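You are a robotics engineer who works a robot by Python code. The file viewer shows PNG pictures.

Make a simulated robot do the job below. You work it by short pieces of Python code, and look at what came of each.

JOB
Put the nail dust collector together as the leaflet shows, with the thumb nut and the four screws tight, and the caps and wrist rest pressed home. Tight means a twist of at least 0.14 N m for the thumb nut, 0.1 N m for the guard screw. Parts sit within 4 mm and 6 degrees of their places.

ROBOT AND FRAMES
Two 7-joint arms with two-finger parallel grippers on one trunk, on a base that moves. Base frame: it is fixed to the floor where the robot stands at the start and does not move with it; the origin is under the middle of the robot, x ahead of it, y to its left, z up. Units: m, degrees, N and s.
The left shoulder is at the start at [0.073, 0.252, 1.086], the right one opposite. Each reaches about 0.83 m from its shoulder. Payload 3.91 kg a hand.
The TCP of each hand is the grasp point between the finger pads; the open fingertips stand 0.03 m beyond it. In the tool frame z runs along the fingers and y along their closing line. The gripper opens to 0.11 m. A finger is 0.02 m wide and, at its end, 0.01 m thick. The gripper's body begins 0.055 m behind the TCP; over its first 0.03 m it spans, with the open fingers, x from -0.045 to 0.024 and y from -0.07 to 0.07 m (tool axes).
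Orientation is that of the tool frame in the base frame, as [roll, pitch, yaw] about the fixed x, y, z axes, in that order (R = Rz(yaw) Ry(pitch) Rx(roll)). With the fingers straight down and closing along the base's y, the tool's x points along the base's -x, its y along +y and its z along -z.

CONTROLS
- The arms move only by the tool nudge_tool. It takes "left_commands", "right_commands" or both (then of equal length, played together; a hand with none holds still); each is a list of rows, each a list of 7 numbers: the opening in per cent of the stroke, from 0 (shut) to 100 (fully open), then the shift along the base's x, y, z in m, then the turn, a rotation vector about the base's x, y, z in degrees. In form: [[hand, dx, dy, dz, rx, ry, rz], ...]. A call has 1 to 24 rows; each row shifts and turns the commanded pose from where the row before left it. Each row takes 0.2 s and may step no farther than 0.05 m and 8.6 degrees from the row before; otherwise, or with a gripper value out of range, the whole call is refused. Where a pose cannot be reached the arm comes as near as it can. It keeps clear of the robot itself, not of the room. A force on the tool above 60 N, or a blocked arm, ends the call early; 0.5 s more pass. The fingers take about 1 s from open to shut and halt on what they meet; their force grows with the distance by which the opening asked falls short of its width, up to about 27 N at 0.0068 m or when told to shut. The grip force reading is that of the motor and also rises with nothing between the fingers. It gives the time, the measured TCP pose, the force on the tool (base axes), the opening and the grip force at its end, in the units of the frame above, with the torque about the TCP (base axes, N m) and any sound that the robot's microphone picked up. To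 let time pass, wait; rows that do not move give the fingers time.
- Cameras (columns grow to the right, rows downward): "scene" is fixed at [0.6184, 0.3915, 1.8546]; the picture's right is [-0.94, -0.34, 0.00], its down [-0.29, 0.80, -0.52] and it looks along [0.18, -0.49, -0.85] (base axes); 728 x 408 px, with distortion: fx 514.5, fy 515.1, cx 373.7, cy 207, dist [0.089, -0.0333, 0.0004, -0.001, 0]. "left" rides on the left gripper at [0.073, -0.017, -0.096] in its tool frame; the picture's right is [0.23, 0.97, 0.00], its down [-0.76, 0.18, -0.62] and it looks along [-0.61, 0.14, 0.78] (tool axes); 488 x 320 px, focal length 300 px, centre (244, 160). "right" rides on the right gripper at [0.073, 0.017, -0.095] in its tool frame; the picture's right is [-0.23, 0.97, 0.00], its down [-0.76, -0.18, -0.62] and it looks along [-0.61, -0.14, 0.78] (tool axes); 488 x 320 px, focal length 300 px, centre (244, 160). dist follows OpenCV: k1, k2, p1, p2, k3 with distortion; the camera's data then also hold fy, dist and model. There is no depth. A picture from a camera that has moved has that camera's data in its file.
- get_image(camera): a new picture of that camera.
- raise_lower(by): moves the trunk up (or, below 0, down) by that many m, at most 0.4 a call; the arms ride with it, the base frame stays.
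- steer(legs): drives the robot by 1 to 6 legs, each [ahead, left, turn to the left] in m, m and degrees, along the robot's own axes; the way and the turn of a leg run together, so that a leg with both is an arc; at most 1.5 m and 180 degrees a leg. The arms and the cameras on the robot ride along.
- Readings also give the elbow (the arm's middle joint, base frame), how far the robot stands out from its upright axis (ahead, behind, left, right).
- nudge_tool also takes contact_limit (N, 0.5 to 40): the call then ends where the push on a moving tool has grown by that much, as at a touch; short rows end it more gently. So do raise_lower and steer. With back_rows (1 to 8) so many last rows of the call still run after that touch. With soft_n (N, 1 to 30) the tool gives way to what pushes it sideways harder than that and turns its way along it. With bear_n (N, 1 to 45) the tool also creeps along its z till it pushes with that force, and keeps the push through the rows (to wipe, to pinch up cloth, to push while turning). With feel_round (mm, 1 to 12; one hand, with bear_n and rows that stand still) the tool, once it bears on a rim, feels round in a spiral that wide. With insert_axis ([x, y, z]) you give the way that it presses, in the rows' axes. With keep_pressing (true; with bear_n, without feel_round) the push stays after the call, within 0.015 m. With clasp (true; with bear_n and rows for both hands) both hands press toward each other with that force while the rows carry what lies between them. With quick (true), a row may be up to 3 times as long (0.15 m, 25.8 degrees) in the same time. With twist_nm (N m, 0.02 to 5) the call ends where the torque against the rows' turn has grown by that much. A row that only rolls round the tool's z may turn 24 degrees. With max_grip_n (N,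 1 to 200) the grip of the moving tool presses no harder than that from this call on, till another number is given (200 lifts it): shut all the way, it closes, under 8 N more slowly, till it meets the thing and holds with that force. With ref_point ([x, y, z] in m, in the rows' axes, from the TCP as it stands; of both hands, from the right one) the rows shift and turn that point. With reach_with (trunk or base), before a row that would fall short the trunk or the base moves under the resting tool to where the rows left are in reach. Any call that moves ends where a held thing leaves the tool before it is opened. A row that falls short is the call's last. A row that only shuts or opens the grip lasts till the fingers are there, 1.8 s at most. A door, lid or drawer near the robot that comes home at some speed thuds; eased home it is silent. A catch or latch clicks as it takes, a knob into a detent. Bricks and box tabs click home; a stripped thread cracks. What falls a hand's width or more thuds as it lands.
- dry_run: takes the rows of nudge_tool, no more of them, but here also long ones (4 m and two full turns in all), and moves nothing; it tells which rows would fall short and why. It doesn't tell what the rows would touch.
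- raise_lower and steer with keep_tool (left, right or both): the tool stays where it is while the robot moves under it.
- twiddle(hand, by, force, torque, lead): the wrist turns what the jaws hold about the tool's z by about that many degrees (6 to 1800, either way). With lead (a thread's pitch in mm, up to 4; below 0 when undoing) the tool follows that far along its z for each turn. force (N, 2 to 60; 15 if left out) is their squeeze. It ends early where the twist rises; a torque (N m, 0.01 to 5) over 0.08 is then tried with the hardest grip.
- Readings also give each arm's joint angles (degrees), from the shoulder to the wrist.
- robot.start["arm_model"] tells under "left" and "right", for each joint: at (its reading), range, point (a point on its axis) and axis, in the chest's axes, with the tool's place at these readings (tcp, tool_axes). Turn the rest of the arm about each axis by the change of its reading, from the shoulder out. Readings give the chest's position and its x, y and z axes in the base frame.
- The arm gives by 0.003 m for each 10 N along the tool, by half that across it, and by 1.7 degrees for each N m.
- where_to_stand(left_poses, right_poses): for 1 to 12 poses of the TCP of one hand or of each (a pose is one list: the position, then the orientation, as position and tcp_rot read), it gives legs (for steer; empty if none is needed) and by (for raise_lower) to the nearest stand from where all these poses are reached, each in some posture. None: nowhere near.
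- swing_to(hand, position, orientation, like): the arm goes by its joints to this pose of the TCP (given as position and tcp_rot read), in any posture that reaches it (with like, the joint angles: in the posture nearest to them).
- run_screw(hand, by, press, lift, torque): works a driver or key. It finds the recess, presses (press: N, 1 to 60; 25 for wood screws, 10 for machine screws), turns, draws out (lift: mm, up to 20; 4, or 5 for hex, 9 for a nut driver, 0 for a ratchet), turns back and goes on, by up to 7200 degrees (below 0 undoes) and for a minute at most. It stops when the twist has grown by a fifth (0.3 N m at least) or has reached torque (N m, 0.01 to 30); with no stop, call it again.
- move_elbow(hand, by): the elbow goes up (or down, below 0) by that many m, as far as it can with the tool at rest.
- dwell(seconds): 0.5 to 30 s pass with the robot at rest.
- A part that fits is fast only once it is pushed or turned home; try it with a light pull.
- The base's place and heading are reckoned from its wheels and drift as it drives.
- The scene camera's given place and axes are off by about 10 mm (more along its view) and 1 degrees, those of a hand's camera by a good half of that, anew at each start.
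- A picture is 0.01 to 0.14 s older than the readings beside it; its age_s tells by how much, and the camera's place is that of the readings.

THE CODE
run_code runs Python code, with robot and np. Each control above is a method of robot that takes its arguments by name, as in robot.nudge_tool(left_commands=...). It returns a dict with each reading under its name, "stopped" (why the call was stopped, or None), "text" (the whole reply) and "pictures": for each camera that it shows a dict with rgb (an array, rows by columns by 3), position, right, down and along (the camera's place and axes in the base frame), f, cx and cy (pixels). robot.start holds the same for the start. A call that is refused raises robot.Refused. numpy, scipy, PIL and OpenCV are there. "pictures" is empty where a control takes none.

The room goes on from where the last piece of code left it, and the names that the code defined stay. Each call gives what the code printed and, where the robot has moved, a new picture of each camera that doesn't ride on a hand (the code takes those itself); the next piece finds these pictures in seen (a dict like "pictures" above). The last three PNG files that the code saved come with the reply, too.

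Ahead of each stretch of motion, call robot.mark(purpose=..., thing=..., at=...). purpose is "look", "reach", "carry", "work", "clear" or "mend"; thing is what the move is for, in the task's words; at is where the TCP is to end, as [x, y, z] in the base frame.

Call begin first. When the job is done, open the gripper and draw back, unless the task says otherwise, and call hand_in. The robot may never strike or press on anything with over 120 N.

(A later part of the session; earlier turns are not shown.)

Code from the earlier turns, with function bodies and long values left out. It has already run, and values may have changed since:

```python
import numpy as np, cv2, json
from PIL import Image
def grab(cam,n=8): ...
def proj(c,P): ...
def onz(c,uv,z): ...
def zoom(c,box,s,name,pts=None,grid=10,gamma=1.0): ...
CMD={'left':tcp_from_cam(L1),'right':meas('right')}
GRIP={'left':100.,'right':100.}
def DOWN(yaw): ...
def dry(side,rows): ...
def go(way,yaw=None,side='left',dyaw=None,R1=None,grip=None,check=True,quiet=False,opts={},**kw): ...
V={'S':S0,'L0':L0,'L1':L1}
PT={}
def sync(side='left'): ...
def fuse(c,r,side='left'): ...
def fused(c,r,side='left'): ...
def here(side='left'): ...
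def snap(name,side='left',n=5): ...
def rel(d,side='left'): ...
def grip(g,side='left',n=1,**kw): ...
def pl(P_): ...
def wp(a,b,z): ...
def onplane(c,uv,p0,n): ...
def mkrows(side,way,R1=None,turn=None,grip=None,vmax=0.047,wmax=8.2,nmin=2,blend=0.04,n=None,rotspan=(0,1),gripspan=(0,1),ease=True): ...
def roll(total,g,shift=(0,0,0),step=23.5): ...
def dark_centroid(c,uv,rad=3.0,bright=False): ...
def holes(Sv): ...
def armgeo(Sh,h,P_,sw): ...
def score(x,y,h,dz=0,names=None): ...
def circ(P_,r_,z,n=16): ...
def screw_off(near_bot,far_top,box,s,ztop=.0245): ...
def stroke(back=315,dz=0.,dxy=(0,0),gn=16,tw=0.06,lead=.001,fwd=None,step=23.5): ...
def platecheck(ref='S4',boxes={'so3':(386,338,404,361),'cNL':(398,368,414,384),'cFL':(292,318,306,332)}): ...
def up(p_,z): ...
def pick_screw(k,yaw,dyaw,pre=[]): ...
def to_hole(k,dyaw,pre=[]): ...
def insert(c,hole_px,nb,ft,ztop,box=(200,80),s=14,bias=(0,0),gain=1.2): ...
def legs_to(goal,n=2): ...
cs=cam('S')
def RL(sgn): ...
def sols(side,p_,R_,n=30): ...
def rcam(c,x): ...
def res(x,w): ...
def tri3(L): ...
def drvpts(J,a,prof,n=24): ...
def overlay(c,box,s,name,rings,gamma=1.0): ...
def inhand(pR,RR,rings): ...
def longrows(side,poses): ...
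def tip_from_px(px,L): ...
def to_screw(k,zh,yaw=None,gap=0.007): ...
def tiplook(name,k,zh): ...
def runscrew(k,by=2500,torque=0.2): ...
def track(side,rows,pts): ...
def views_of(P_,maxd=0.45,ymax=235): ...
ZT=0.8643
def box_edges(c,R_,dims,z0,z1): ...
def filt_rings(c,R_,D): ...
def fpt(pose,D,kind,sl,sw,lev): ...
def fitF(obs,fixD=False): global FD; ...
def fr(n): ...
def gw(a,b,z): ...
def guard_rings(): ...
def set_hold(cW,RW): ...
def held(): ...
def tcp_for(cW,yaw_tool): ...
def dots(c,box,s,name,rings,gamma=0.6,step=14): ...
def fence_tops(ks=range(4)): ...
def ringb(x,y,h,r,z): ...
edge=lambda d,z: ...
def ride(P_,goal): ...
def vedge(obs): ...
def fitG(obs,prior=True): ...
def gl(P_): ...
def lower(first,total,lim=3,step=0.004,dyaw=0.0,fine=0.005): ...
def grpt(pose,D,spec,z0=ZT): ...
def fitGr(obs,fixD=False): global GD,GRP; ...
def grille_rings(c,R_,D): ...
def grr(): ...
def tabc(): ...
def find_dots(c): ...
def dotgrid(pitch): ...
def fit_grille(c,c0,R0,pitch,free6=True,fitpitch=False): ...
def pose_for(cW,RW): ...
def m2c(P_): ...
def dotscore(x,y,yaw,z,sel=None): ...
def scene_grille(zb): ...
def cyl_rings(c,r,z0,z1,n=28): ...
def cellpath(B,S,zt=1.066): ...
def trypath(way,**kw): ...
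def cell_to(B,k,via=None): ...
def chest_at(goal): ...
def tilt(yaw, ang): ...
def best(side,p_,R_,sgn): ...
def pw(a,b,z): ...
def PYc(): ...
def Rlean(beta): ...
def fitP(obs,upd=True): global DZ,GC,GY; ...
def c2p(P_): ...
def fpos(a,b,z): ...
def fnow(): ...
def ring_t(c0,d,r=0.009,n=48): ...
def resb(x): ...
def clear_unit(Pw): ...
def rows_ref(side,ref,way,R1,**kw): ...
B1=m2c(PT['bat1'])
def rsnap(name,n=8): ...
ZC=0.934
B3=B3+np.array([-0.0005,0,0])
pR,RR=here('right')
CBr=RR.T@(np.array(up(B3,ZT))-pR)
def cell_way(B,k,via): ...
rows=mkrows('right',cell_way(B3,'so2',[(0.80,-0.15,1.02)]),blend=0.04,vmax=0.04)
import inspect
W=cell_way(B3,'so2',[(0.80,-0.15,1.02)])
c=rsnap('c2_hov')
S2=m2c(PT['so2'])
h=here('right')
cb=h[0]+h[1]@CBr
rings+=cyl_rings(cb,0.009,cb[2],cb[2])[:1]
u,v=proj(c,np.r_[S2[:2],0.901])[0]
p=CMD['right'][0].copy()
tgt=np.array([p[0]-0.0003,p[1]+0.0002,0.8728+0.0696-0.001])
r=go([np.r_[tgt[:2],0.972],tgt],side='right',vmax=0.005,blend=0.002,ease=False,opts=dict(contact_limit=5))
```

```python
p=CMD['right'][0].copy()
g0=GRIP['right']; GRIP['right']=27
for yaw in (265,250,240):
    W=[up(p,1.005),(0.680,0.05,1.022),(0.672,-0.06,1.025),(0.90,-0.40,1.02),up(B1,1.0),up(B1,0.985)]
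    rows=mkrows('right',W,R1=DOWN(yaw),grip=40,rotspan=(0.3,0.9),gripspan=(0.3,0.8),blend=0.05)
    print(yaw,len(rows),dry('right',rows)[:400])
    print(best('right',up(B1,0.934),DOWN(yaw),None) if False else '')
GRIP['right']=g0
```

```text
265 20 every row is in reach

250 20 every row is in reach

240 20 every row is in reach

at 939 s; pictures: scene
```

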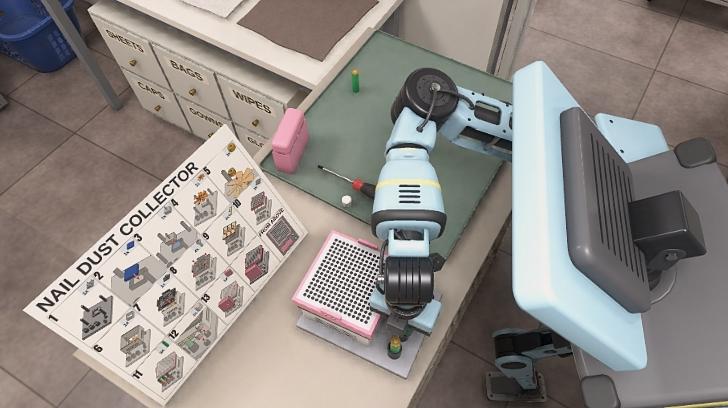

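```python
p=CMD['right'][0].copy()
robot.mark(purpose='clear',thing='second cell',at=[float(x) for x in up(p,1.005)])
grip(27,side='right',n=2)
robot.mark(purpose='reach',thing='third cell',at=[float(x) for x in up(B1,0.934)])
W=[up(p,1.005),(0.680,0.05,1.022),(0.672,-0.06,1.025),(0.90,-0.40,1.02),up(B1,1.0),up(B1,0.98)]
r=go(W,side='right',yaw=265,grip=40,rotspan=(0.0,0.9),gripspan=(0.3,0.8),blend=0.05,vmax=0.042)
c=rsnap('b1_hov')
u,v=proj(c,B1)[0]
dots(c,(int(u-70),int(v-70),int(u+70),int(v+50)),6,'a.png',cyl_rings(B1,0.009,ZT,0.926))
Image.fromarray(c['rgb']).resize((976,640),Image.LANCZOS).save('b.png')
```

```text
t 939.8 stopped: None
  right position=[0.6869, 0.0769, 0.9435] tcp_rot=[179.9, -0.1, -95.2] wrist_force=[0.4, -0.1, 0.5] torque=[0.01, 0.05, 0.01] width=0.0296 grasp_force=0.1 joint angles=[140.2, 17.4, -101.8, 107.9, 106.0, -79.3, 24.0] elbow=[0.7587, -0.2185, 1.186]
  >> right joints allow a turn about the tool's z of: [170.0, -190.0]
  cam-tcp [0.6867 0.0769 0.9439] yaw 264.8 minus cmd mm [-0.1 -0.1 -0. ] deg [-0.01  0.    0.02]
t 944.6 stopped: None
  right position=[1.0021, -0.5002, 0.9796] tcp_rot=[179.9, 0.1, -94.9] wrist_force=[-0.7, -0.3, -0.5] torque=[0.01, 0.01, -0.01] width=0.0438 grasp_force=0.0 joint angles=[139.9, 65.8, -103.3, 46.3, 92.9, -98.0, -83.4] elbow=[0.6964, -0.4801, 1.1247]
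  >> right joints allow a turn about the tool's z of: [250.0, -80.0]
  cam-tcp [ 1.0015 -0.5006  0.9798] yaw 265.1 minus cmd mm [-1.2 -0.2 -0.2] deg [0.09 0.04 0.11]
Traceback (most recent call last):
  File "code220", line 10, in <module>
    Image.fromarray(c['rgb']).resize((976,640),Image.LANCZOS).save('b.png')
    ~~~~~~~~~~~~~~~^^^^^^^^^^
TypeError: Cannot handle this data type: (1, 1, 3), <f4
at 945 s; pictures: scene, a.png
```

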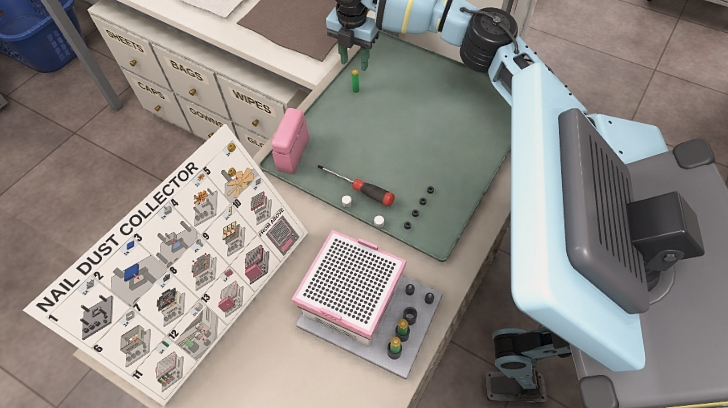

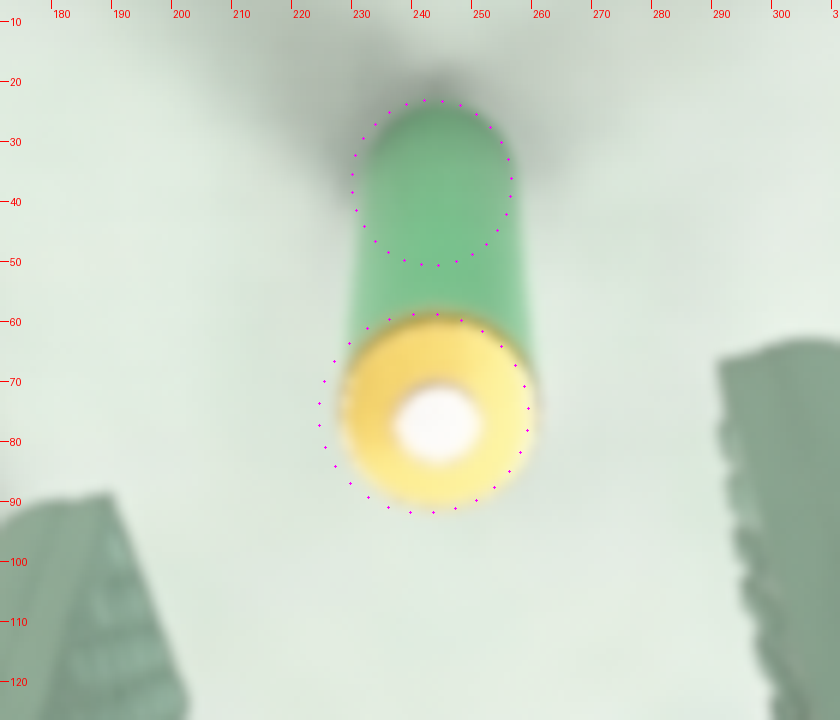

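```python
cB1=c
Bn=onz(c,(244.5,77.0),0.9283); Bm=onz(c,(244.4,74.6),0.9262); print(Bn,Bm,B1)
sc=dict(cs); sc['rgb']=grab('scene',12)['rgb'] if isinstance(grab('scene',1),dict) else grab('scene',12)
SC1=sc
zoom(sc,(255,95,335,185),10,'a.png',grid=10,gamma=0.8)
zoom(sc,(375,270,455,370),9,'b.png',grid=10,gamma=0.6)
Image.fromarray(np.clip(c['rgb'],0,255).astype(np.uint8)).resize((976,640),Image.LANCZOS).save('c.png')
```

```text
[ 1.0013 -0.5005  0.9283] [ 1.0013 -0.5009  0.9262] [ 1.0027 -0.5004  0.9283]
at 945 s; pictures: a.png, b.png, c.png
```

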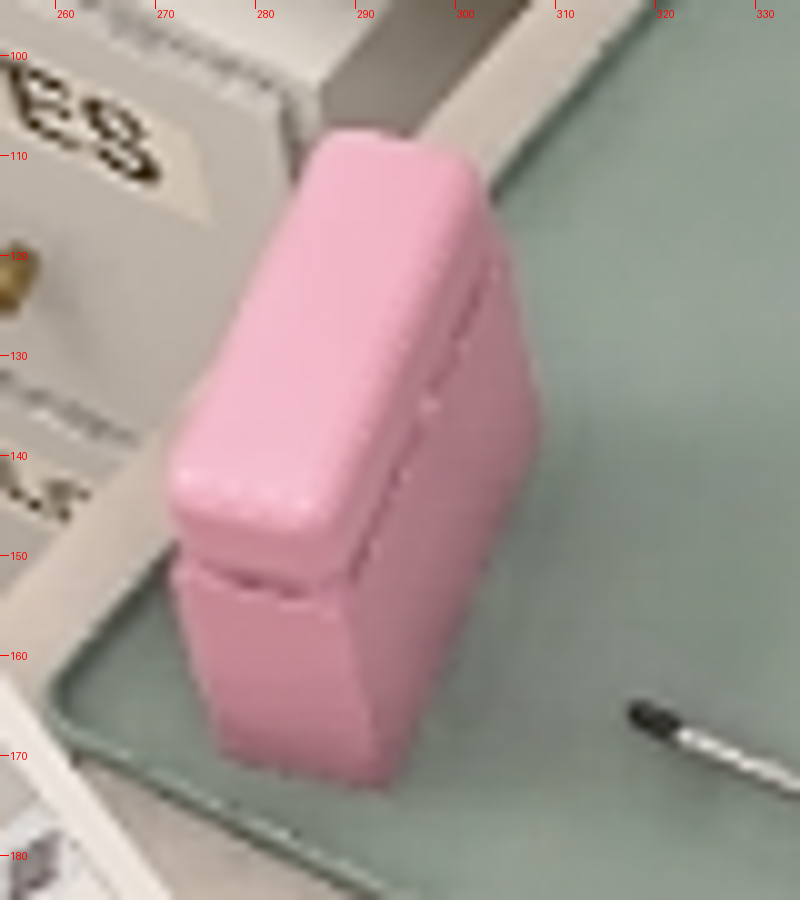

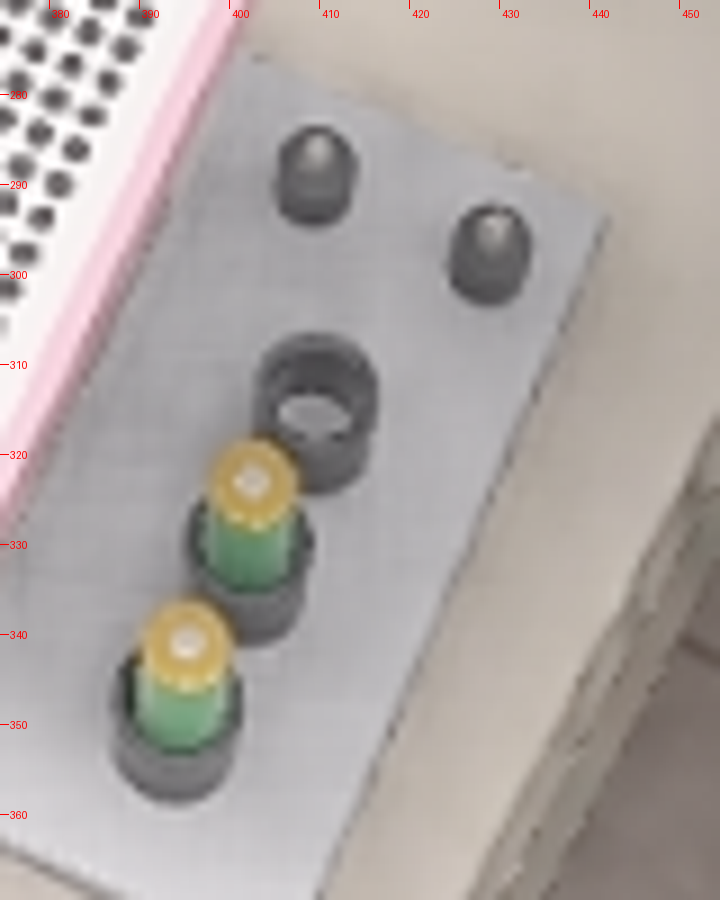

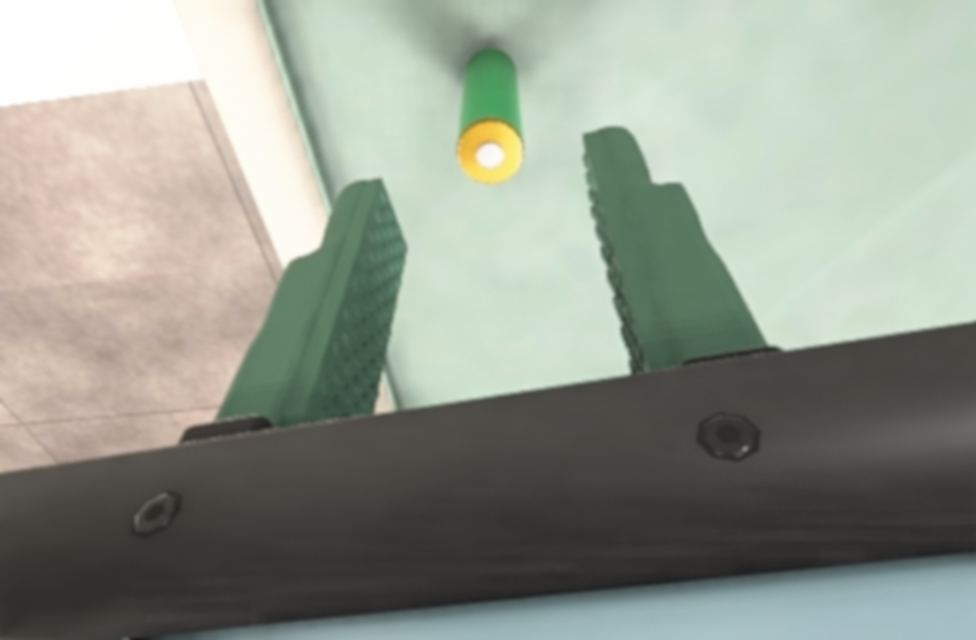

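```python
B1=np.array([1.0016,-0.5006,0.9283])
r=go([up(B1,0.934)],side='right',grip=26,vmax=0.018,gripspan=(0,0.8))
h=here('right'); print(h[0]-B1)
c=rsnap('b1_low',n=4)
zoom(c,(174,40,314,180),6,'a.png',grid=10)
```

```text
t 946.1 stopped: None
  right position=[1.0019, -0.5, 0.9334] tcp_rot=[-180.0, 0.2, -94.9] wrist_force=[0.2, 0.5, 0.5] torque=[-0.01, -0.01, 0.0] width=0.0283 grasp_force=0.0 joint angles=[132.2, 68.0, -101.9, 49.8, 94.2, -91.7, -81.8] elbow=[0.6902, -0.4887, 1.1125]
  >> right joints allow a turn about the tool's z of: [250.0, -90.0]
  cam-tcp [ 1.0008 -0.5001  0.9332] yaw 265.1 minus cmd mm [-0.8  0.5 -0.8] deg [ 0.13 -0.11  0.06]
[-0.0008  0.0005  0.0049]
at 946 s; pictures: scene, a.png
```

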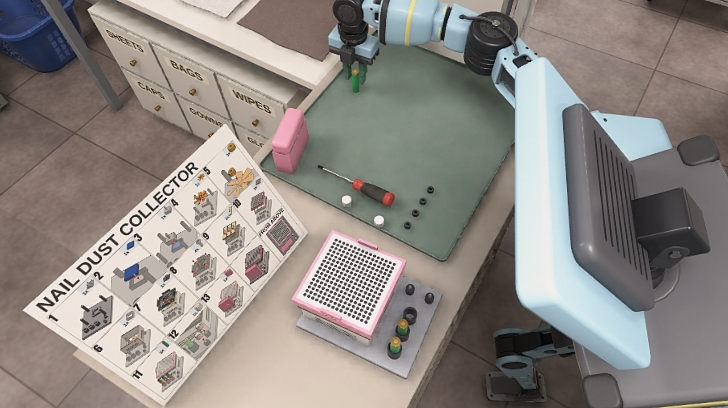

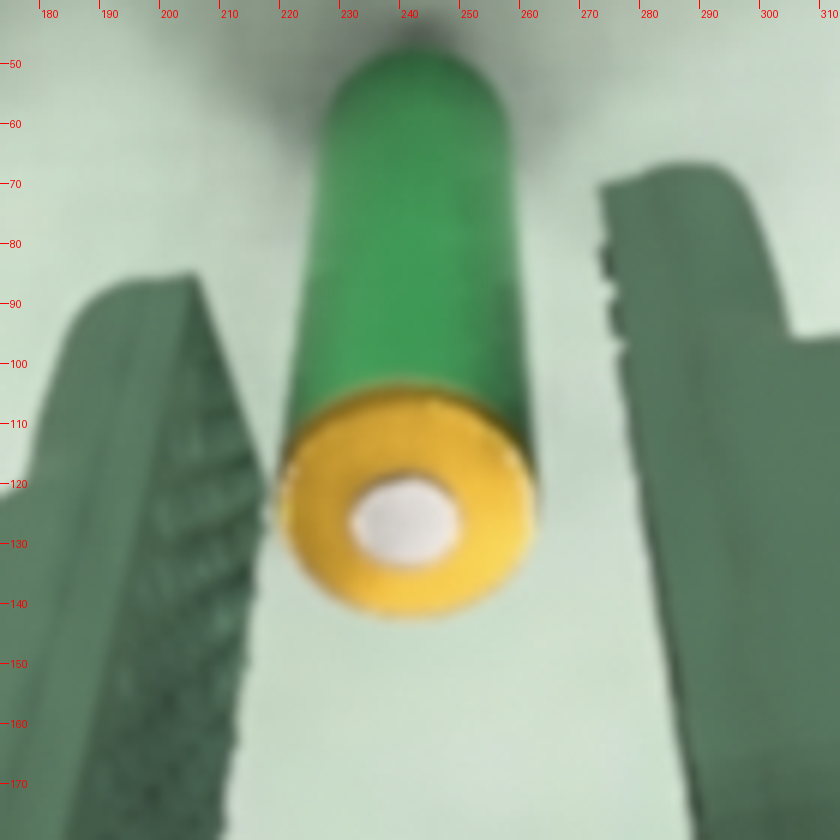

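```python
r=grip(0,side='right',n=2,max_grip_n=200)
h=here('right'); c=rsnap('b1_grip',n=4)
CBr=np.array([-0.0002,0,h[0][2]-ZT]); print(CBr)
cb=h[0]+h[1]@CBr
dots(c,(174,40,314,180),6,'a.png',cyl_rings(cb,0.009,ZT,0.926))
B1g=CMD['right'][0].copy()
W=cell_way(B1g,'so1',[(0.90,-0.40,1.02)])
W[2]=(0.672,-0.08,1.025)
print(np.round(W,4)); rows=mkrows('right',W,blend=0.04,vmax=0.04); print(len(rows),dry('right',rows))
tr=track('right',rows,[(0,0,CBr[2]),(0,0.025,0.03),(0,-0.025,0.03)])
print([round(clear_unit(t.reshape(-1,3)),3) for t in tr])
```

```text
t 946.8 stopped: None
  right position=[1.0019, -0.5, 0.9334] tcp_rot=[-180.0, 0.2, -94.9] wrist_force=[0.7, 0.0, 0.8] torque=[0.01, 0.0, 0.01] width=0.0167 grasp_force=27.0 joint angles=[132.2, 68.0, -101.9, 49.8, 94.2, -91.7, -81.8] elbow=[0.6902, -0.4887, 1.1125]
  >> right joints allow a turn about the tool's z of: [250.0, -90.0]
  cam-tcp [ 1.0008 -0.5002  0.9332] yaw 265.1 minus cmd mm [-0.8  0.4 -0.8] deg [ 0.13 -0.11  0.06]
[-0.0002  0.      0.0689]
[[ 1.0016 -0.5006  1.    ]
 [ 0.9    -0.4     1.02  ]
 [ 0.672  -0.08    1.025 ]
 [ 0.6765  0.0204  1.022 ]
 [ 0.6825  0.0404  1.005 ]
 [ 0.6825  0.0404  0.9769]]
23 every row is in reach
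[np.float64(0.469), np.float64(0.468), np.float64(0.454), np.float64(0.425), np.float64(0.395), np.float64(0.366), np.float64(0.337), np.float64(0.308), np.float64(0.279), np.float64(0.25), np.float64(0.221), np.float64(0.192), np.float64(0.164), np.float64(0.135), np.float64(0.106), np.float64(0.078), np.float64(0.046), np.float64(0.021), np.float64(0.02), np.float64(0.015), np.float64(0.014), np.float64(0.014), np.float64(0.014)]
at 947 s; pictures: scene, a.png
```

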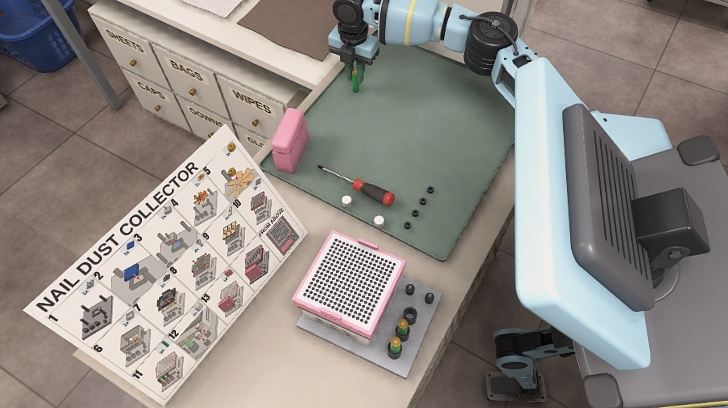

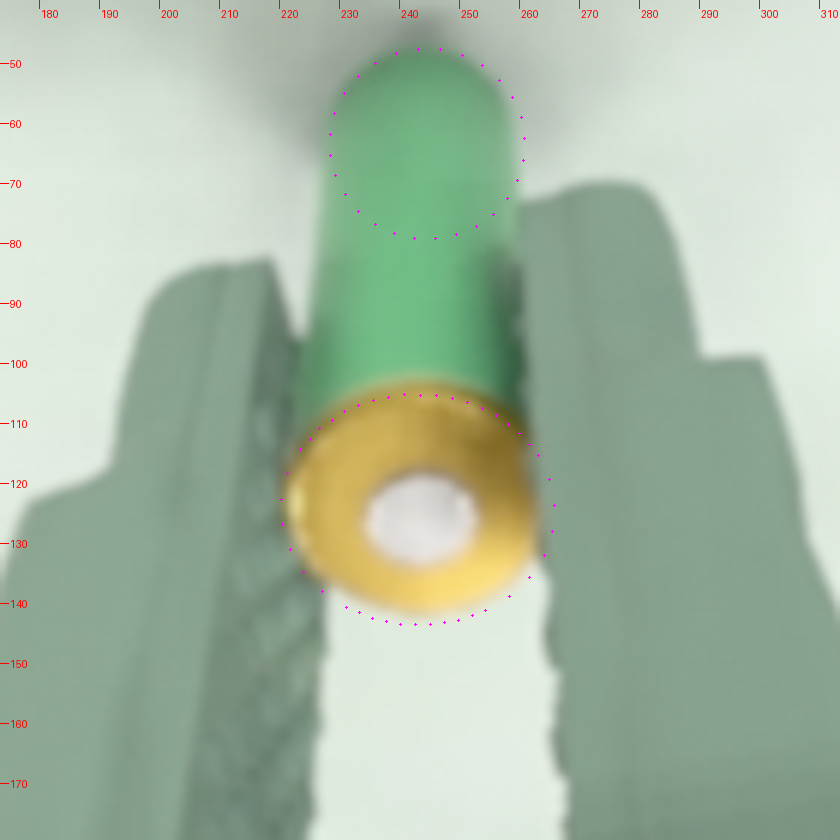

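```python
W[2]=(0.664,-0.08,1.025); W[3]=np.array([0.672,0.018,1.022])
robot.mark(purpose='carry',thing='third cell to its socket',at=[float(x) for x in W[-1]])
r=go(W,side='right',blend=0.04,vmax=0.04)
c=rsnap('c3_hov'); cC3=c
S1=m2c(PT['so1'])
rings=cyl_rings(S1,0.0132,0.901,0.901)[:1]
h=here('right'); cb=h[0]+h[1]@CBr
rings+=cyl_rings(cb,0.009,cb[2],cb[2])[:1]
for k in ('pin1','pin2'): rings+=cyl_rings(m2c(PT[k]),0.003,0.899,0.899)[:1]
print(cb,S1)
dots(c,(155,0,335,130),5,'a.png',rings)
```

```text
t 951.7 stopped: None
  right position=[0.6826, 0.0411, 0.9775] tcp_rot=[-179.8, 0.2, -94.9] wrist_force=[-0.7, 0.3, -0.3] torque=[0.03, -0.02, 0.02] width=0.0167 grasp_force=27.7 joint angles=[142.6, 23.8, -99.0, 114.0, 108.1, -82.1, 24.1] elbow=[0.756, -0.2575, 1.1995]
  >> right joints allow a turn about the tool's z of: [160.0, -200.0]
  cam-tcp [0.6831 0.0409 0.9768] yaw 265.1 minus cmd mm [ 0.7  0.4 -0.1] deg [ 0.16 -0.2   0.12]
[0.6834 0.0413 0.9079] [0.6825 0.0406 0.9007]
at 952 s; pictures: scene, a.png
```

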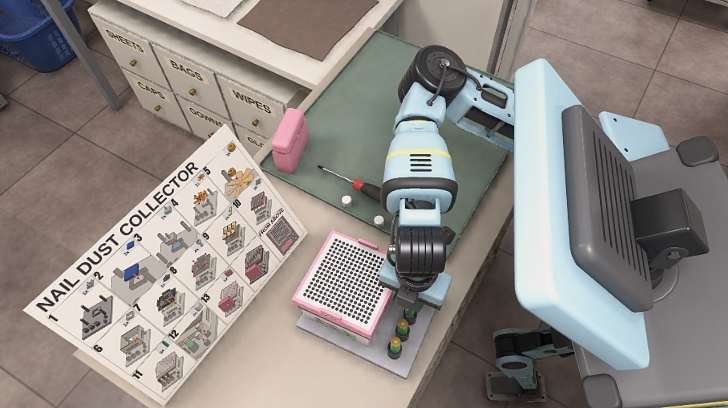

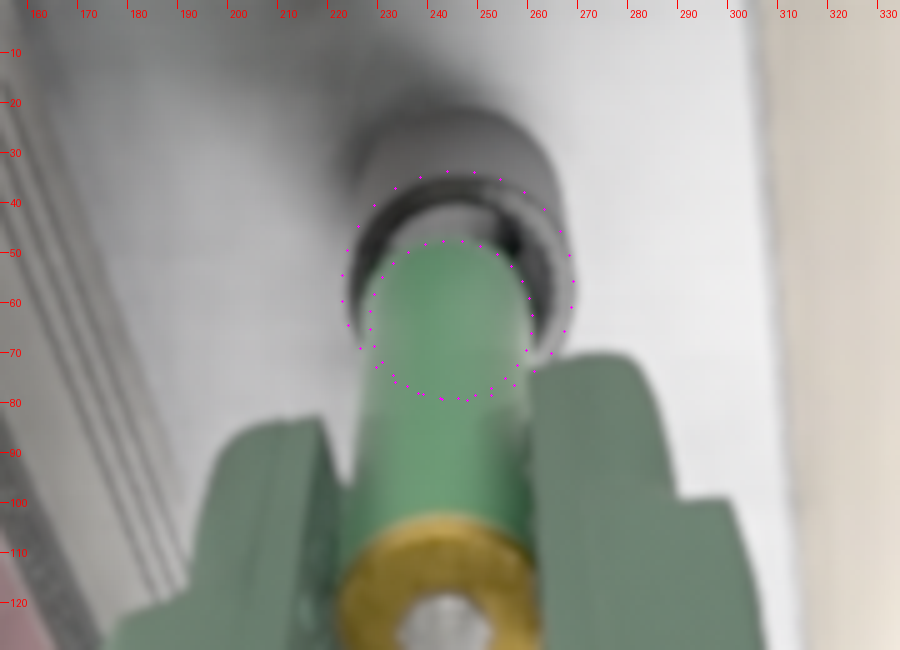

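```python
p=CMD['right'][0].copy()
tgt=np.array([p[0]-0.0011,p[1]-0.0001,0.8728+CBr[2]-0.0005])
robot.mark(purpose='carry',thing='third cell into its socket',at=[float(x) for x in tgt])
r=go([np.r_[tgt[:2],0.973],tgt],side='right',vmax=0.005,blend=0.002,ease=False,opts=dict(contact_limit=5))
h=here('right'); print('bottom z',h[0][2]-CBr[2])
```

```text
t 954.1 stopped: stopped in row 8 (right hand): the force on the tool changed by as much as was asked; the commanded pose now lies on the row's line, as far along as the tool got
  right position=[0.6825, 0.0413, 0.9441] tcp_rot=[-179.9, 0.2, -94.9] wrist_force=[-0.1, -0.9, 1.2] torque=[-0.03, 0.0, 0.03] width=0.0167 grasp_force=27.8 joint angles=[139.6, 23.3, -101.9, 115.4, 103.9, -78.9, 25.7] elbow=[0.7611, -0.2513, 1.1858]
  >> right joints allow a turn about the tool's z of: [160.0, -200.0] | stopped in row 8 (right hand): the force on the tool changed by as much as was asked; the commanded pose now lies on the row's line, as far along as the tool got
  cam-tcp [0.6818 0.0414 0.9445] yaw 265.1 minus cmd mm [0.4 1.  3.3] deg [ 0.16 -0.14  0.1 ]
bottom z 0.8755689019077043
at 954 s; pictures: scene
```

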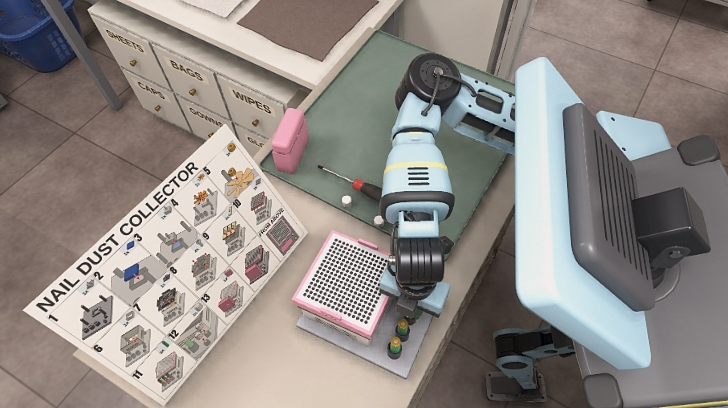

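```python
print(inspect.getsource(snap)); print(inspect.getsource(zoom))
import os,glob
print(sorted(glob.glob('*.png'),key=os.path.getmtime)[:400])
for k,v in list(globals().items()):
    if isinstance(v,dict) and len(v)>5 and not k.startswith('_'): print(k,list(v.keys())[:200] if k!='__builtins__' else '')
```

```text
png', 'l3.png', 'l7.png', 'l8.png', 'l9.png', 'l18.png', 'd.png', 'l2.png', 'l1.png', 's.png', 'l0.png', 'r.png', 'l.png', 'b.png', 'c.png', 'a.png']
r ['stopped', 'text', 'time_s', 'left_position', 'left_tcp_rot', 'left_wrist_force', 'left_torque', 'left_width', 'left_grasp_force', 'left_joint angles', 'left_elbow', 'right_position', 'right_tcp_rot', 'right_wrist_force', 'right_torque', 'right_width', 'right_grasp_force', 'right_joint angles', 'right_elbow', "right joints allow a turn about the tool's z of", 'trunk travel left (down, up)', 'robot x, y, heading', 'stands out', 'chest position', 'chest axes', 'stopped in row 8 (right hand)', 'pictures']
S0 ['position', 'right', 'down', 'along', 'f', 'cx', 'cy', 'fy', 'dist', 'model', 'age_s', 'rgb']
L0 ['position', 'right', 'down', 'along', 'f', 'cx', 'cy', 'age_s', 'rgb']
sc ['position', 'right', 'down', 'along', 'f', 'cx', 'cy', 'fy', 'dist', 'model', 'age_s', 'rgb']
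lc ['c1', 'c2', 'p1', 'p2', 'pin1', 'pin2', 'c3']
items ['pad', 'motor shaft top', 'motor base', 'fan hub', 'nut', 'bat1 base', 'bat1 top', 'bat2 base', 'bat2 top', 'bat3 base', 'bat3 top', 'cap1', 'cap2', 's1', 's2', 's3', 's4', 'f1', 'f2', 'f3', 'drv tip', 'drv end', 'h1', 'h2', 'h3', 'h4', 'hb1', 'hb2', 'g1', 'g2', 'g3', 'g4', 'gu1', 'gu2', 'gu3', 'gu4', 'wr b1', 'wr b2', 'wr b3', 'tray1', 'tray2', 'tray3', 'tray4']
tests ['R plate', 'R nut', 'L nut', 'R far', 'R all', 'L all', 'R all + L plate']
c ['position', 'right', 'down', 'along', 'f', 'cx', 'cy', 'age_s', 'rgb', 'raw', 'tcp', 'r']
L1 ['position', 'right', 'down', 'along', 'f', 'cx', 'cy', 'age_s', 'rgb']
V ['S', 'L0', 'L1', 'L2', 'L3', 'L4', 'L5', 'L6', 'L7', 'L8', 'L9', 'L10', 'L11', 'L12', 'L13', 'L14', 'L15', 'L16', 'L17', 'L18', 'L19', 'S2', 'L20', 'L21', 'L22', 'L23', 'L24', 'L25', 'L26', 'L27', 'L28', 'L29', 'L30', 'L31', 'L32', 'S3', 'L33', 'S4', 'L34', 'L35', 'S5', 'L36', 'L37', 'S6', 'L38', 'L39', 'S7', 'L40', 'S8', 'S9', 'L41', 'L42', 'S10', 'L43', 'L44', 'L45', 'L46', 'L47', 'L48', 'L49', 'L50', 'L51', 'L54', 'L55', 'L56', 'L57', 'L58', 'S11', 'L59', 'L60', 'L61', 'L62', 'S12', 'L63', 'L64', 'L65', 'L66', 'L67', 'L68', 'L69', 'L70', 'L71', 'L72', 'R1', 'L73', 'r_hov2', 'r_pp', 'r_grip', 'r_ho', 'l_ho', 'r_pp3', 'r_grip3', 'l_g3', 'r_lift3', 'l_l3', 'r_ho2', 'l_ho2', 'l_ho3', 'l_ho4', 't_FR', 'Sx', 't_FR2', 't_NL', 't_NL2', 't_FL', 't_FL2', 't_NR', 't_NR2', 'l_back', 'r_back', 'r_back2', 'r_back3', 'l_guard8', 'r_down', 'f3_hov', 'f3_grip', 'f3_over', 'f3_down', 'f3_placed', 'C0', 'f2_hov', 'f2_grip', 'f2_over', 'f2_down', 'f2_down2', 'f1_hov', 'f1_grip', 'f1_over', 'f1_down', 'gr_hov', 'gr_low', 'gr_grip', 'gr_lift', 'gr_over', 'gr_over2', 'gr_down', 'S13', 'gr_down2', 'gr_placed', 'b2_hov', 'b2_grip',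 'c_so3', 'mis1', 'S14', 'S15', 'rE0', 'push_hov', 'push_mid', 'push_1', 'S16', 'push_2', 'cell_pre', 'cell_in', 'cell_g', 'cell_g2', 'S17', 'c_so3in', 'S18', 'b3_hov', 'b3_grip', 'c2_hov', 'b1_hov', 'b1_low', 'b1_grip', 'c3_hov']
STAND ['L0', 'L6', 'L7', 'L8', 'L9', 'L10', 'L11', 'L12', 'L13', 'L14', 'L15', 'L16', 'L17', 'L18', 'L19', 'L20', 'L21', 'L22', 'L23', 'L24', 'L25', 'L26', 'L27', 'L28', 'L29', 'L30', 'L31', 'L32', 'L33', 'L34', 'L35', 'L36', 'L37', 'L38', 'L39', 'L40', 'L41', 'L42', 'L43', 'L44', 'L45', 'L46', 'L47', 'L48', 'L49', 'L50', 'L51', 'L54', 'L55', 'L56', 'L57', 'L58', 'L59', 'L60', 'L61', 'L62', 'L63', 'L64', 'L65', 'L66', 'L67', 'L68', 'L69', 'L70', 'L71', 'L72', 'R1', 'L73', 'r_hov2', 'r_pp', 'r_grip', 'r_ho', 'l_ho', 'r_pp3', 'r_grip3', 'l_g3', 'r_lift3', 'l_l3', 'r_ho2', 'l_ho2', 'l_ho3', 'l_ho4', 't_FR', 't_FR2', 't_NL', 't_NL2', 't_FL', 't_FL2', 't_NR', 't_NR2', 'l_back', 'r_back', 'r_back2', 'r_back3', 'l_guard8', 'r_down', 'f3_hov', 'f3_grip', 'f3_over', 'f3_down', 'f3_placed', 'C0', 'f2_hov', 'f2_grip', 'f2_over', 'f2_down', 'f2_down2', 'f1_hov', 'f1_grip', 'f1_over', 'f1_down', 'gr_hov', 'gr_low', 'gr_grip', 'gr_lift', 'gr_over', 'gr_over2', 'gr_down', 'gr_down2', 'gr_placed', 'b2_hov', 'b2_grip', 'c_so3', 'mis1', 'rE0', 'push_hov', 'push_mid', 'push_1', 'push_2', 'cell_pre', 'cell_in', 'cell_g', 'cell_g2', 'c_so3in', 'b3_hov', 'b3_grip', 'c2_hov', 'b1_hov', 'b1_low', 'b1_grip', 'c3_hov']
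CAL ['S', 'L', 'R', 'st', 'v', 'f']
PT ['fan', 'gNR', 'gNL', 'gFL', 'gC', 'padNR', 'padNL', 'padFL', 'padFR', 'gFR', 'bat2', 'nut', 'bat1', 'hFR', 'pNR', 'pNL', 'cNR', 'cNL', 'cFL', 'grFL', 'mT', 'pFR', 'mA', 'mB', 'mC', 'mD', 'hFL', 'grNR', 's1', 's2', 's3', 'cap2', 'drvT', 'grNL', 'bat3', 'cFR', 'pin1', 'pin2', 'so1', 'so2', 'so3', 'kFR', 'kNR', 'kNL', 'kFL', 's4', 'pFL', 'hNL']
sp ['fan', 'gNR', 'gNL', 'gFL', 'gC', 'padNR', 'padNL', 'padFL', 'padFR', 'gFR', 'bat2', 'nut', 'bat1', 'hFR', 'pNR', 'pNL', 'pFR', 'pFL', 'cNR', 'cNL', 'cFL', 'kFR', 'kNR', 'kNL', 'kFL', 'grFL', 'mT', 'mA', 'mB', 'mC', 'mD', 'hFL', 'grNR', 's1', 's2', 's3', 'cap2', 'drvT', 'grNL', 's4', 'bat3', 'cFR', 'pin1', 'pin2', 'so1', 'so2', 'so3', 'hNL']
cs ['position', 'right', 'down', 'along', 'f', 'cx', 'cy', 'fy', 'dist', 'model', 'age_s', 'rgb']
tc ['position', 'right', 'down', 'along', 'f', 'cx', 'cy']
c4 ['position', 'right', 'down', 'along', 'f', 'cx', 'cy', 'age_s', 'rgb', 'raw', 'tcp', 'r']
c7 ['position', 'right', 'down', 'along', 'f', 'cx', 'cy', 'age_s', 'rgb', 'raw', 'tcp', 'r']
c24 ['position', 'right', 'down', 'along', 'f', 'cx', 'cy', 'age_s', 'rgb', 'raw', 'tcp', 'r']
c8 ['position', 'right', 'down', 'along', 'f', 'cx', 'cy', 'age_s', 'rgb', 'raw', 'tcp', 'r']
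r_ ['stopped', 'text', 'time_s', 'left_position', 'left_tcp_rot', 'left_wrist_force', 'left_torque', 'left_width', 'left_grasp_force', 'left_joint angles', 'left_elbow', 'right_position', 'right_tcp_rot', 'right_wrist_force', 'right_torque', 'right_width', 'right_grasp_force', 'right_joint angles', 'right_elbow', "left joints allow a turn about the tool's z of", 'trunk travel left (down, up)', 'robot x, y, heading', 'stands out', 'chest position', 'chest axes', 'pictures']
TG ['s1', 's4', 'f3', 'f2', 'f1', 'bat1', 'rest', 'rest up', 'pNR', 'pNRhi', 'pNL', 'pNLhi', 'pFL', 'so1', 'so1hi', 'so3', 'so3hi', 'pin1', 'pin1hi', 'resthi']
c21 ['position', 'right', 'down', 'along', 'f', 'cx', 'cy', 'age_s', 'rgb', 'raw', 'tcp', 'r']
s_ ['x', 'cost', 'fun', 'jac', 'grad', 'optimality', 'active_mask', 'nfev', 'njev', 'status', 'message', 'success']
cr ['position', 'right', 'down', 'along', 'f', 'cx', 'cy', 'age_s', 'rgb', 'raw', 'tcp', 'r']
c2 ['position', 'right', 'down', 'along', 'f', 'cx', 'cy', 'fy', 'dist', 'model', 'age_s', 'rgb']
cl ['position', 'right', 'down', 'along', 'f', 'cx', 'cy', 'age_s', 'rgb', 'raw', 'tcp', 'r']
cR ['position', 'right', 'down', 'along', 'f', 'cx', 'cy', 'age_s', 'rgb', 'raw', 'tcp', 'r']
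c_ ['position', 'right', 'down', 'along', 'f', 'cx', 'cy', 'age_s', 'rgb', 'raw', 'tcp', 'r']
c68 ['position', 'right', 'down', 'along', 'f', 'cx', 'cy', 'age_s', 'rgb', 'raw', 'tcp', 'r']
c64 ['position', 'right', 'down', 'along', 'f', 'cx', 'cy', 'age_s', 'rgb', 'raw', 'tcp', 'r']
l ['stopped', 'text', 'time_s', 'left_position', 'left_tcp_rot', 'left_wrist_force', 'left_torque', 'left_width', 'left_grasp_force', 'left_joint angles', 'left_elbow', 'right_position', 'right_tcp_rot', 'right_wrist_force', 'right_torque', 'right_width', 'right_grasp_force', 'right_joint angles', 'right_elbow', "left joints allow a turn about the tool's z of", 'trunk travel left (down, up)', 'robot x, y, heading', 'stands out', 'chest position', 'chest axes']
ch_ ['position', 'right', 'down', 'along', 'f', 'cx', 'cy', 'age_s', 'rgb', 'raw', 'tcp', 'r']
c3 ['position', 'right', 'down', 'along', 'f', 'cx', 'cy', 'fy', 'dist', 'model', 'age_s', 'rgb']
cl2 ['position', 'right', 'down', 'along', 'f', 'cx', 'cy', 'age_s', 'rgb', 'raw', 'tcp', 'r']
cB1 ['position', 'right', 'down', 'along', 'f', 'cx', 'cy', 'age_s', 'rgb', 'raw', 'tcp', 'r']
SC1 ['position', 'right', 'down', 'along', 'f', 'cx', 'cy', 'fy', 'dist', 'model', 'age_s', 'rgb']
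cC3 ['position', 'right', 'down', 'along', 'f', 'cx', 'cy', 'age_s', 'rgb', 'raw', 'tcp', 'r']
at 954 s; pictures: none, as the robot has not moved
```

```python
def vis(P_,m=10):
    out=[]
    for k,c_ in V.items():
        if c_['rgb'].shape[1]!=488: continue
        d=np.array(P_)-c_['position']
        if d@c_['along']<0.03: continue
        u,v=proj(c_,np.array(P_))[0]
        if m<u<488-m and m<v<320-m: out.append((k,round(float(np.linalg.norm(d)),2),int(u),int(v)))
    return out
print('rest',vis((1.07,-0.252,0.93)))
print('cap1',vis((0.8976,-0.168,0.875)))
print('cap2',vis((0.8117,-0.142,0.875)))
zoom(SC1,(130,205,310,405),5,'a.png',grid=50,gamma=1.0)
print([f for f in sorted(glob.glob('*.png'),key=os.path.getmtime)])
```

```text
rest [('L0', 0.82, 13, 276), ('L7', 0.48, 193, 283), ('L73', 0.49, 296, 255), ('l_ho', 0.49, 296, 256), ('l_g3', 0.49, 296, 255), ('l_l3', 0.49, 296, 255), ('r_back', 0.48, 38, 146), ('f1_hov', 0.24, 182, 303)]
cap1 [('L0', 0.68, 56, 207), ('L7', 0.5, 319, 243), ('L8', 0.28, 174, 147), ('L26', 0.37, 247, 262), ('L27', 0.36, 248, 276), ('L33', 0.4, 106, 265), ('L34', 0.39, 95, 295), ('L44', 0.32, 213, 205), ('L45', 0.31, 213, 217), ('L46', 0.27, 13, 78), ('L47', 0.27, 15, 81), ('L48', 0.27, 13, 80), ('L49', 0.27, 13, 81), ('L50', 0.27, 15, 82), ('L56', 0.3, 200, 217), ('L57', 0.3, 299, 214), ('L59', 0.4, 131, 248), ('L60', 0.39, 127, 260), ('L65', 0.45, 266, 284), ('L66', 0.44, 267, 297), ('L67', 0.43, 94, 276), ('L70', 0.36, 399, 204), ('L71', 0.35, 406, 209), ('L72', 0.36, 197, 255), ('R1', 0.26, 182, 37), ('L73', 0.37, 407, 193), ('r_hov2', 0.26, 182, 37), ('r_pp', 0.15, 137, 125), ('r_grip', 0.15, 136, 125), ('r_ho', 0.37, 163, 98), ('l_ho', 0.37, 407, 193), ('r_pp3', 0.12, 152, 23), ('r_grip3', 0.12, 152, 23), ('l_g3', 0.37, 407,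 193), ('l_l3', 0.37, 407, 193), ('r_ho2', 0.37, 162, 98), ('r_back', 0.44, 189, 119), ('r_back2', 0.37, 165, 100), ('r_back3', 0.37, 163, 98), ('r_down', 0.14, 108, 75), ('f1_hov', 0.37, 361, 292), ('b2_hov', 0.43, 148, 293), ('b3_hov', 0.21, 368, 50), ('b3_grip', 0.18, 388, 71), ('b1_hov', 0.46, 403, 282)]
cap2 [('L0', 0.61, 64, 177), ('L7', 0.51, 379, 233), ('L8', 0.29, 269, 160), ('L26', 0.33, 182, 231), ('L27', 0.32, 179, 245), ('L32', 0.3, 427, 202), ('L33', 0.41, 181, 279), ('L34', 0.39, 178, 308), ('L39', 0.26, 407, 50), ('L40', 0.25, 422, 55), ('L41', 0.25, 420, 57), ('L44', 0.29, 139, 157), ('L45', 0.28, 134, 169), ('L56', 0.27, 123, 163), ('L57', 0.28, 208, 199), ('L59', 0.37, 65, 207), ('L60', 0.36, 57, 218), ('L65', 0.4, 213, 260), ('L66', 0.39, 212, 273), ('L67', 0.37, 53, 229), ('L70', 0.31, 320, 188), ('L71', 0.31, 325, 193), ('L72', 0.3, 163, 203), ('R1', 0.3, 206, 127), ('L73', 0.33, 465, 126), ('r_hov2', 0.3, 206, 127), ('r_pp', 0.21, 187, 235), ('r_grip', 0.21, 187, 235), ('r_ho', 0.35, 237, 84), ('l_ho', 0.33, 465, 126), ('r_pp3', 0.17, 214, 193), ('r_grip3', 0.17, 214, 193), ('l_g3', 0.33, 465, 126), ('r_lift3', 0.18, 211, 166), ('l_l3', 0.33, 465, 126), ('r_ho2', 0.35, 237, 84), ('r_back', 0.43, 250, 108), ('r_back2', 0.35, 239, 85), ('r_back3', 0.35, 238, 84), ('r_down', 0.19, 173, 215), ('f3_hov', 0.25, 52, 183), ('f3_grip', 0.24, 31, 210), ('f1_hov', 0.43, 430, 306), ('f1_over', 0.29, 424, 47), ('f1_down', 0.27, 441, 57), ('gr_over', 0.28, 393, 38), ('gr_over2', 0.28, 392, 38), ('gr_down', 0.27, 397, 42), ('gr_down2', 0.27, 397, 42), ('gr_placed', 0.3, 380, 28), ('b2_hov', 0.45, 215, 307), ('b1_hov', 0.5, 474, 281)]
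['scene0.png', 'left0.png', 'right0.png', 'leaf.png', 'tray.png', 'plate.png', 'l3.png', 'l7.png', 'l8.png', 'l9.png', 'l18.png', 'd.png', 'l2.png', 'l1.png', 's.png', 'l0.png', 'r.png', 'l.png', 'b.png', 'c.png', 'a.png']
at 954 s; pictures: a.png
```

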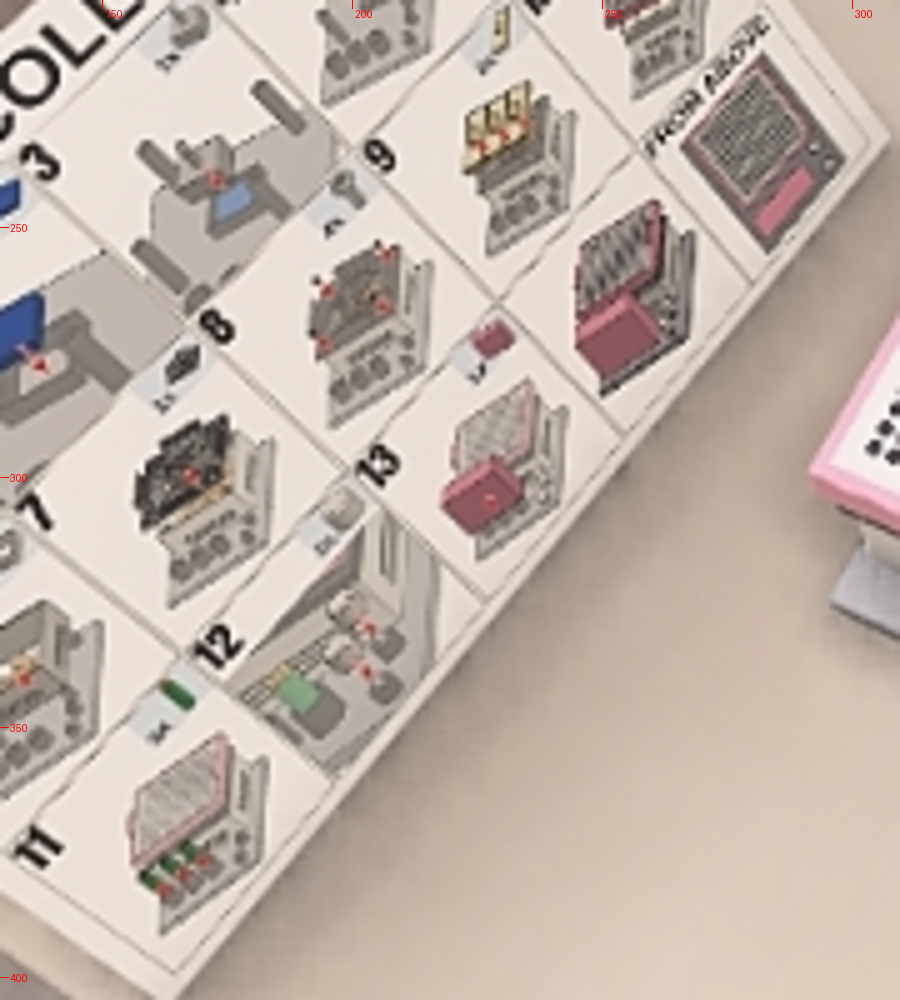

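```python
def crop(c_,P_,w=40,s=6):
    u,v=proj(c_,np.array(P_))[0]; im=Image.fromarray(np.clip(c_['rgb'],0,255).astype(np.uint8))
    return im.crop((int(u-w),int(v-w),int(u+w),int(v+w))).resize((2*w*s,2*w*s),Image.BICUBIC)
ims=[crop(V[k],P_,30,6) for k,P_ in (('r_down',(0.8976,-0.168,0.875)),('b3_hov',(0.8976,-0.168,0.875)),('b3_grip',(0.8976,-0.168,0.875)),('L8',(0.8976,-0.168,0.875)),('L8',(0.8117,-0.142,0.875)),('gr_placed',(0.8117,-0.142,0.875)))]
M=Image.new('RGB',(1080,720))
for i,im in enumerate(ims): M.paste(im,((i%3)*360,(i//3)*360))
M.save('a.png')
# leaflet panel 12 location
P12=onz(SC1,(195,330),0.92); print(P12); print(vis(P12)); 
P13=onz(SC1,(228,298),0.92); print(vis(P13))
```

```text
[1.0397 0.215  0.92  ]
[('L0', 0.74, 236, 290), ('L35', 0.36, 45, 205), ('L46', 0.39, 420, 300), ('L47', 0.39, 421, 302), ('L48', 0.39, 420, 302), ('L49', 0.39, 421, 303), ('L50', 0.39, 424, 303), ('L61', 0.32, 227, 289), ('L67', 0.4, 471, 291), ('r_ho', 0.63, 222, 303), ('r_ho2', 0.63, 222, 303), ('t_FR', 0.48, 93, 166), ('t_FL2', 0.42, 152, 156), ('r_back', 0.71, 233, 292), ('r_back2', 0.63, 225, 303), ('r_back3', 0.63, 222, 304), ('c_so3', 0.49, 125, 209), ('c_so3in', 0.49, 118, 231)]
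[('L0', 0.71, 205, 280), ('L35', 0.3, 54, 148), ('L46', 0.33, 366, 278), ('L47', 0.33, 367, 281), ('L48', 0.33, 366, 280), ('L49', 0.33, 366, 281), ('L50', 0.33, 369, 282), ('L51', 0.34, 246, 298), ('L55', 0.33, 254, 298), ('L59', 0.26, 443, 159), ('L60', 0.25, 456, 173), ('L61', 0.27, 174, 249), ('L67', 0.37, 389, 297), ('r_ho', 0.56, 213, 281), ('r_ho2', 0.56, 213, 282), ('t_FR', 0.43, 105, 124), ('t_FL2', 0.38, 137, 103), ('r_back', 0.64, 226, 273), ('r_back2', 0.57, 216, 282), ('r_back3', 0.56, 213, 282), ('c_so3', 0.45, 81, 191), ('c_so3in', 0.44, 71, 216)]
at 954 s; pictures: a.png
```

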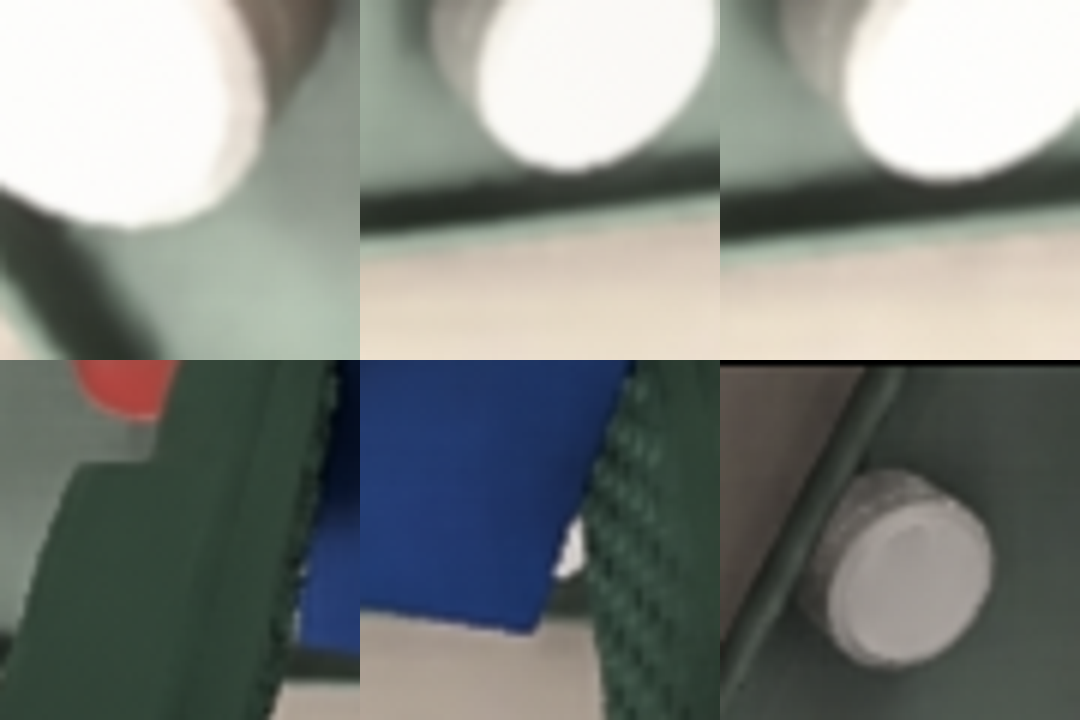

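```python
def crop2(c_,P_,w=30,s=6,stretch=True,off=(0,0)):
    u,v=proj(c_,np.array(P_))[0]+off; a=np.clip(c_['rgb'],0,255).astype(np.float32)
    a=np.pad(a,((w*2,w*2),(w*2,w*2),(0,0)))[int(v+w):int(v+3*w),int(u+w):int(u+3*w)]
    if stretch:
        hi=a.max(); lo=hi*stretch if stretch is not True else 0
        a=np.clip((a-lo)/(hi-lo),0,1)*255
    return Image.fromarray(a.astype(np.uint8)).resize((2*w*s,2*w*s),Image.BICUBIC)
def sheet(ims,name,nc=3):
    w,h=ims[0].size; M=Image.new('RGB',(w*nc,h*((len(ims)+nc-1)//nc)))
    for i,im in enumerate(ims): M.paste(im,((i%nc)*w,(i//nc)*h))
    M.save(name)
C2=(0.8117,-0.1425,0.881); C1=(0.8976,-0.168,0.881)
sheet([crop2(V[k],C2,25,6,0.6) for k in ('gr_placed','gr_down','gr_over','f1_over','f1_down','L39','L40','L41','f3_hov','L44','L45','L56')],'a.png',4)
sheet([crop2(V[k],C1,45,3,0.6) for k in ('r_down','b3_hov','b3_grip','R1','r_hov2','r_pp','r_pp3','L46','L48','L57','L44','L56')],'b.png',4)
print(vis(m2c(PT['pin1']))); 
```

```text
[('L0', 0.46, 140, 126), ('L8', 0.4, 414, 252), ('L9', 0.27, 430, 110), ('L15', 0.26, 288, 267), ('L16', 0.26, 290, 284), ('L17', 0.26, 290, 285), ('L18', 0.26, 290, 284), ('L21', 0.28, 284, 233), ('L22', 0.27, 285, 262), ('L23', 0.27, 285, 263), ('L32', 0.27, 190, 251), ('L39', 0.29, 206, 203), ('L40', 0.27, 207, 215), ('L41', 0.27, 205, 215), ('L42', 0.25, 10, 238), ('L54', 0.29, 468, 178), ('L63', 0.3, 102, 177), ('L64', 0.3, 99, 179), ('L65', 0.28, 86, 156), ('L66', 0.26, 76, 172), ('L70', 0.22, 123, 76), ('L71', 0.22, 123, 80), ('R1', 0.44, 174, 253), ('r_hov2', 0.44, 174, 253), ('r_ho', 0.4, 407, 129), ('r_ho2', 0.4, 407, 129), ('t_FR', 0.42, 415, 42), ('t_FR2', 0.42, 323, 147), ('t_NL', 0.38, 386, 19), ('t_NL2', 0.38, 386, 20), ('t_FL', 0.44, 405, 100), ('t_NR', 0.37, 317, 18), ('t_NR2',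 0.37, 306, 47), ('r_back', 0.48, 388, 144), ('r_back2', 0.4, 408, 129), ('r_back3', 0.4, 408, 130), ('l_guard8', 0.28, 353, 30), ('f3_over', 0.32, 324, 208), ('f3_down', 0.31, 328, 222), ('f3_placed', 0.34, 318, 189), ('f2_over', 0.31, 278, 199), ('f2_down', 0.3, 277, 217), ('f2_down2', 0.3, 279, 215), ('f1_over', 0.3, 232, 190), ('f1_down', 0.29, 232, 207), ('gr_over', 0.3, 207, 184), ('gr_over2', 0.3, 206, 184), ('gr_down', 0.29, 205, 191), ('gr_down2', 0.29, 205, 191), ('gr_placed', 0.32, 208, 167), ('push_mid', 0.15, 224, 37)]
at 954 s; pictures: a.png, b.png
```

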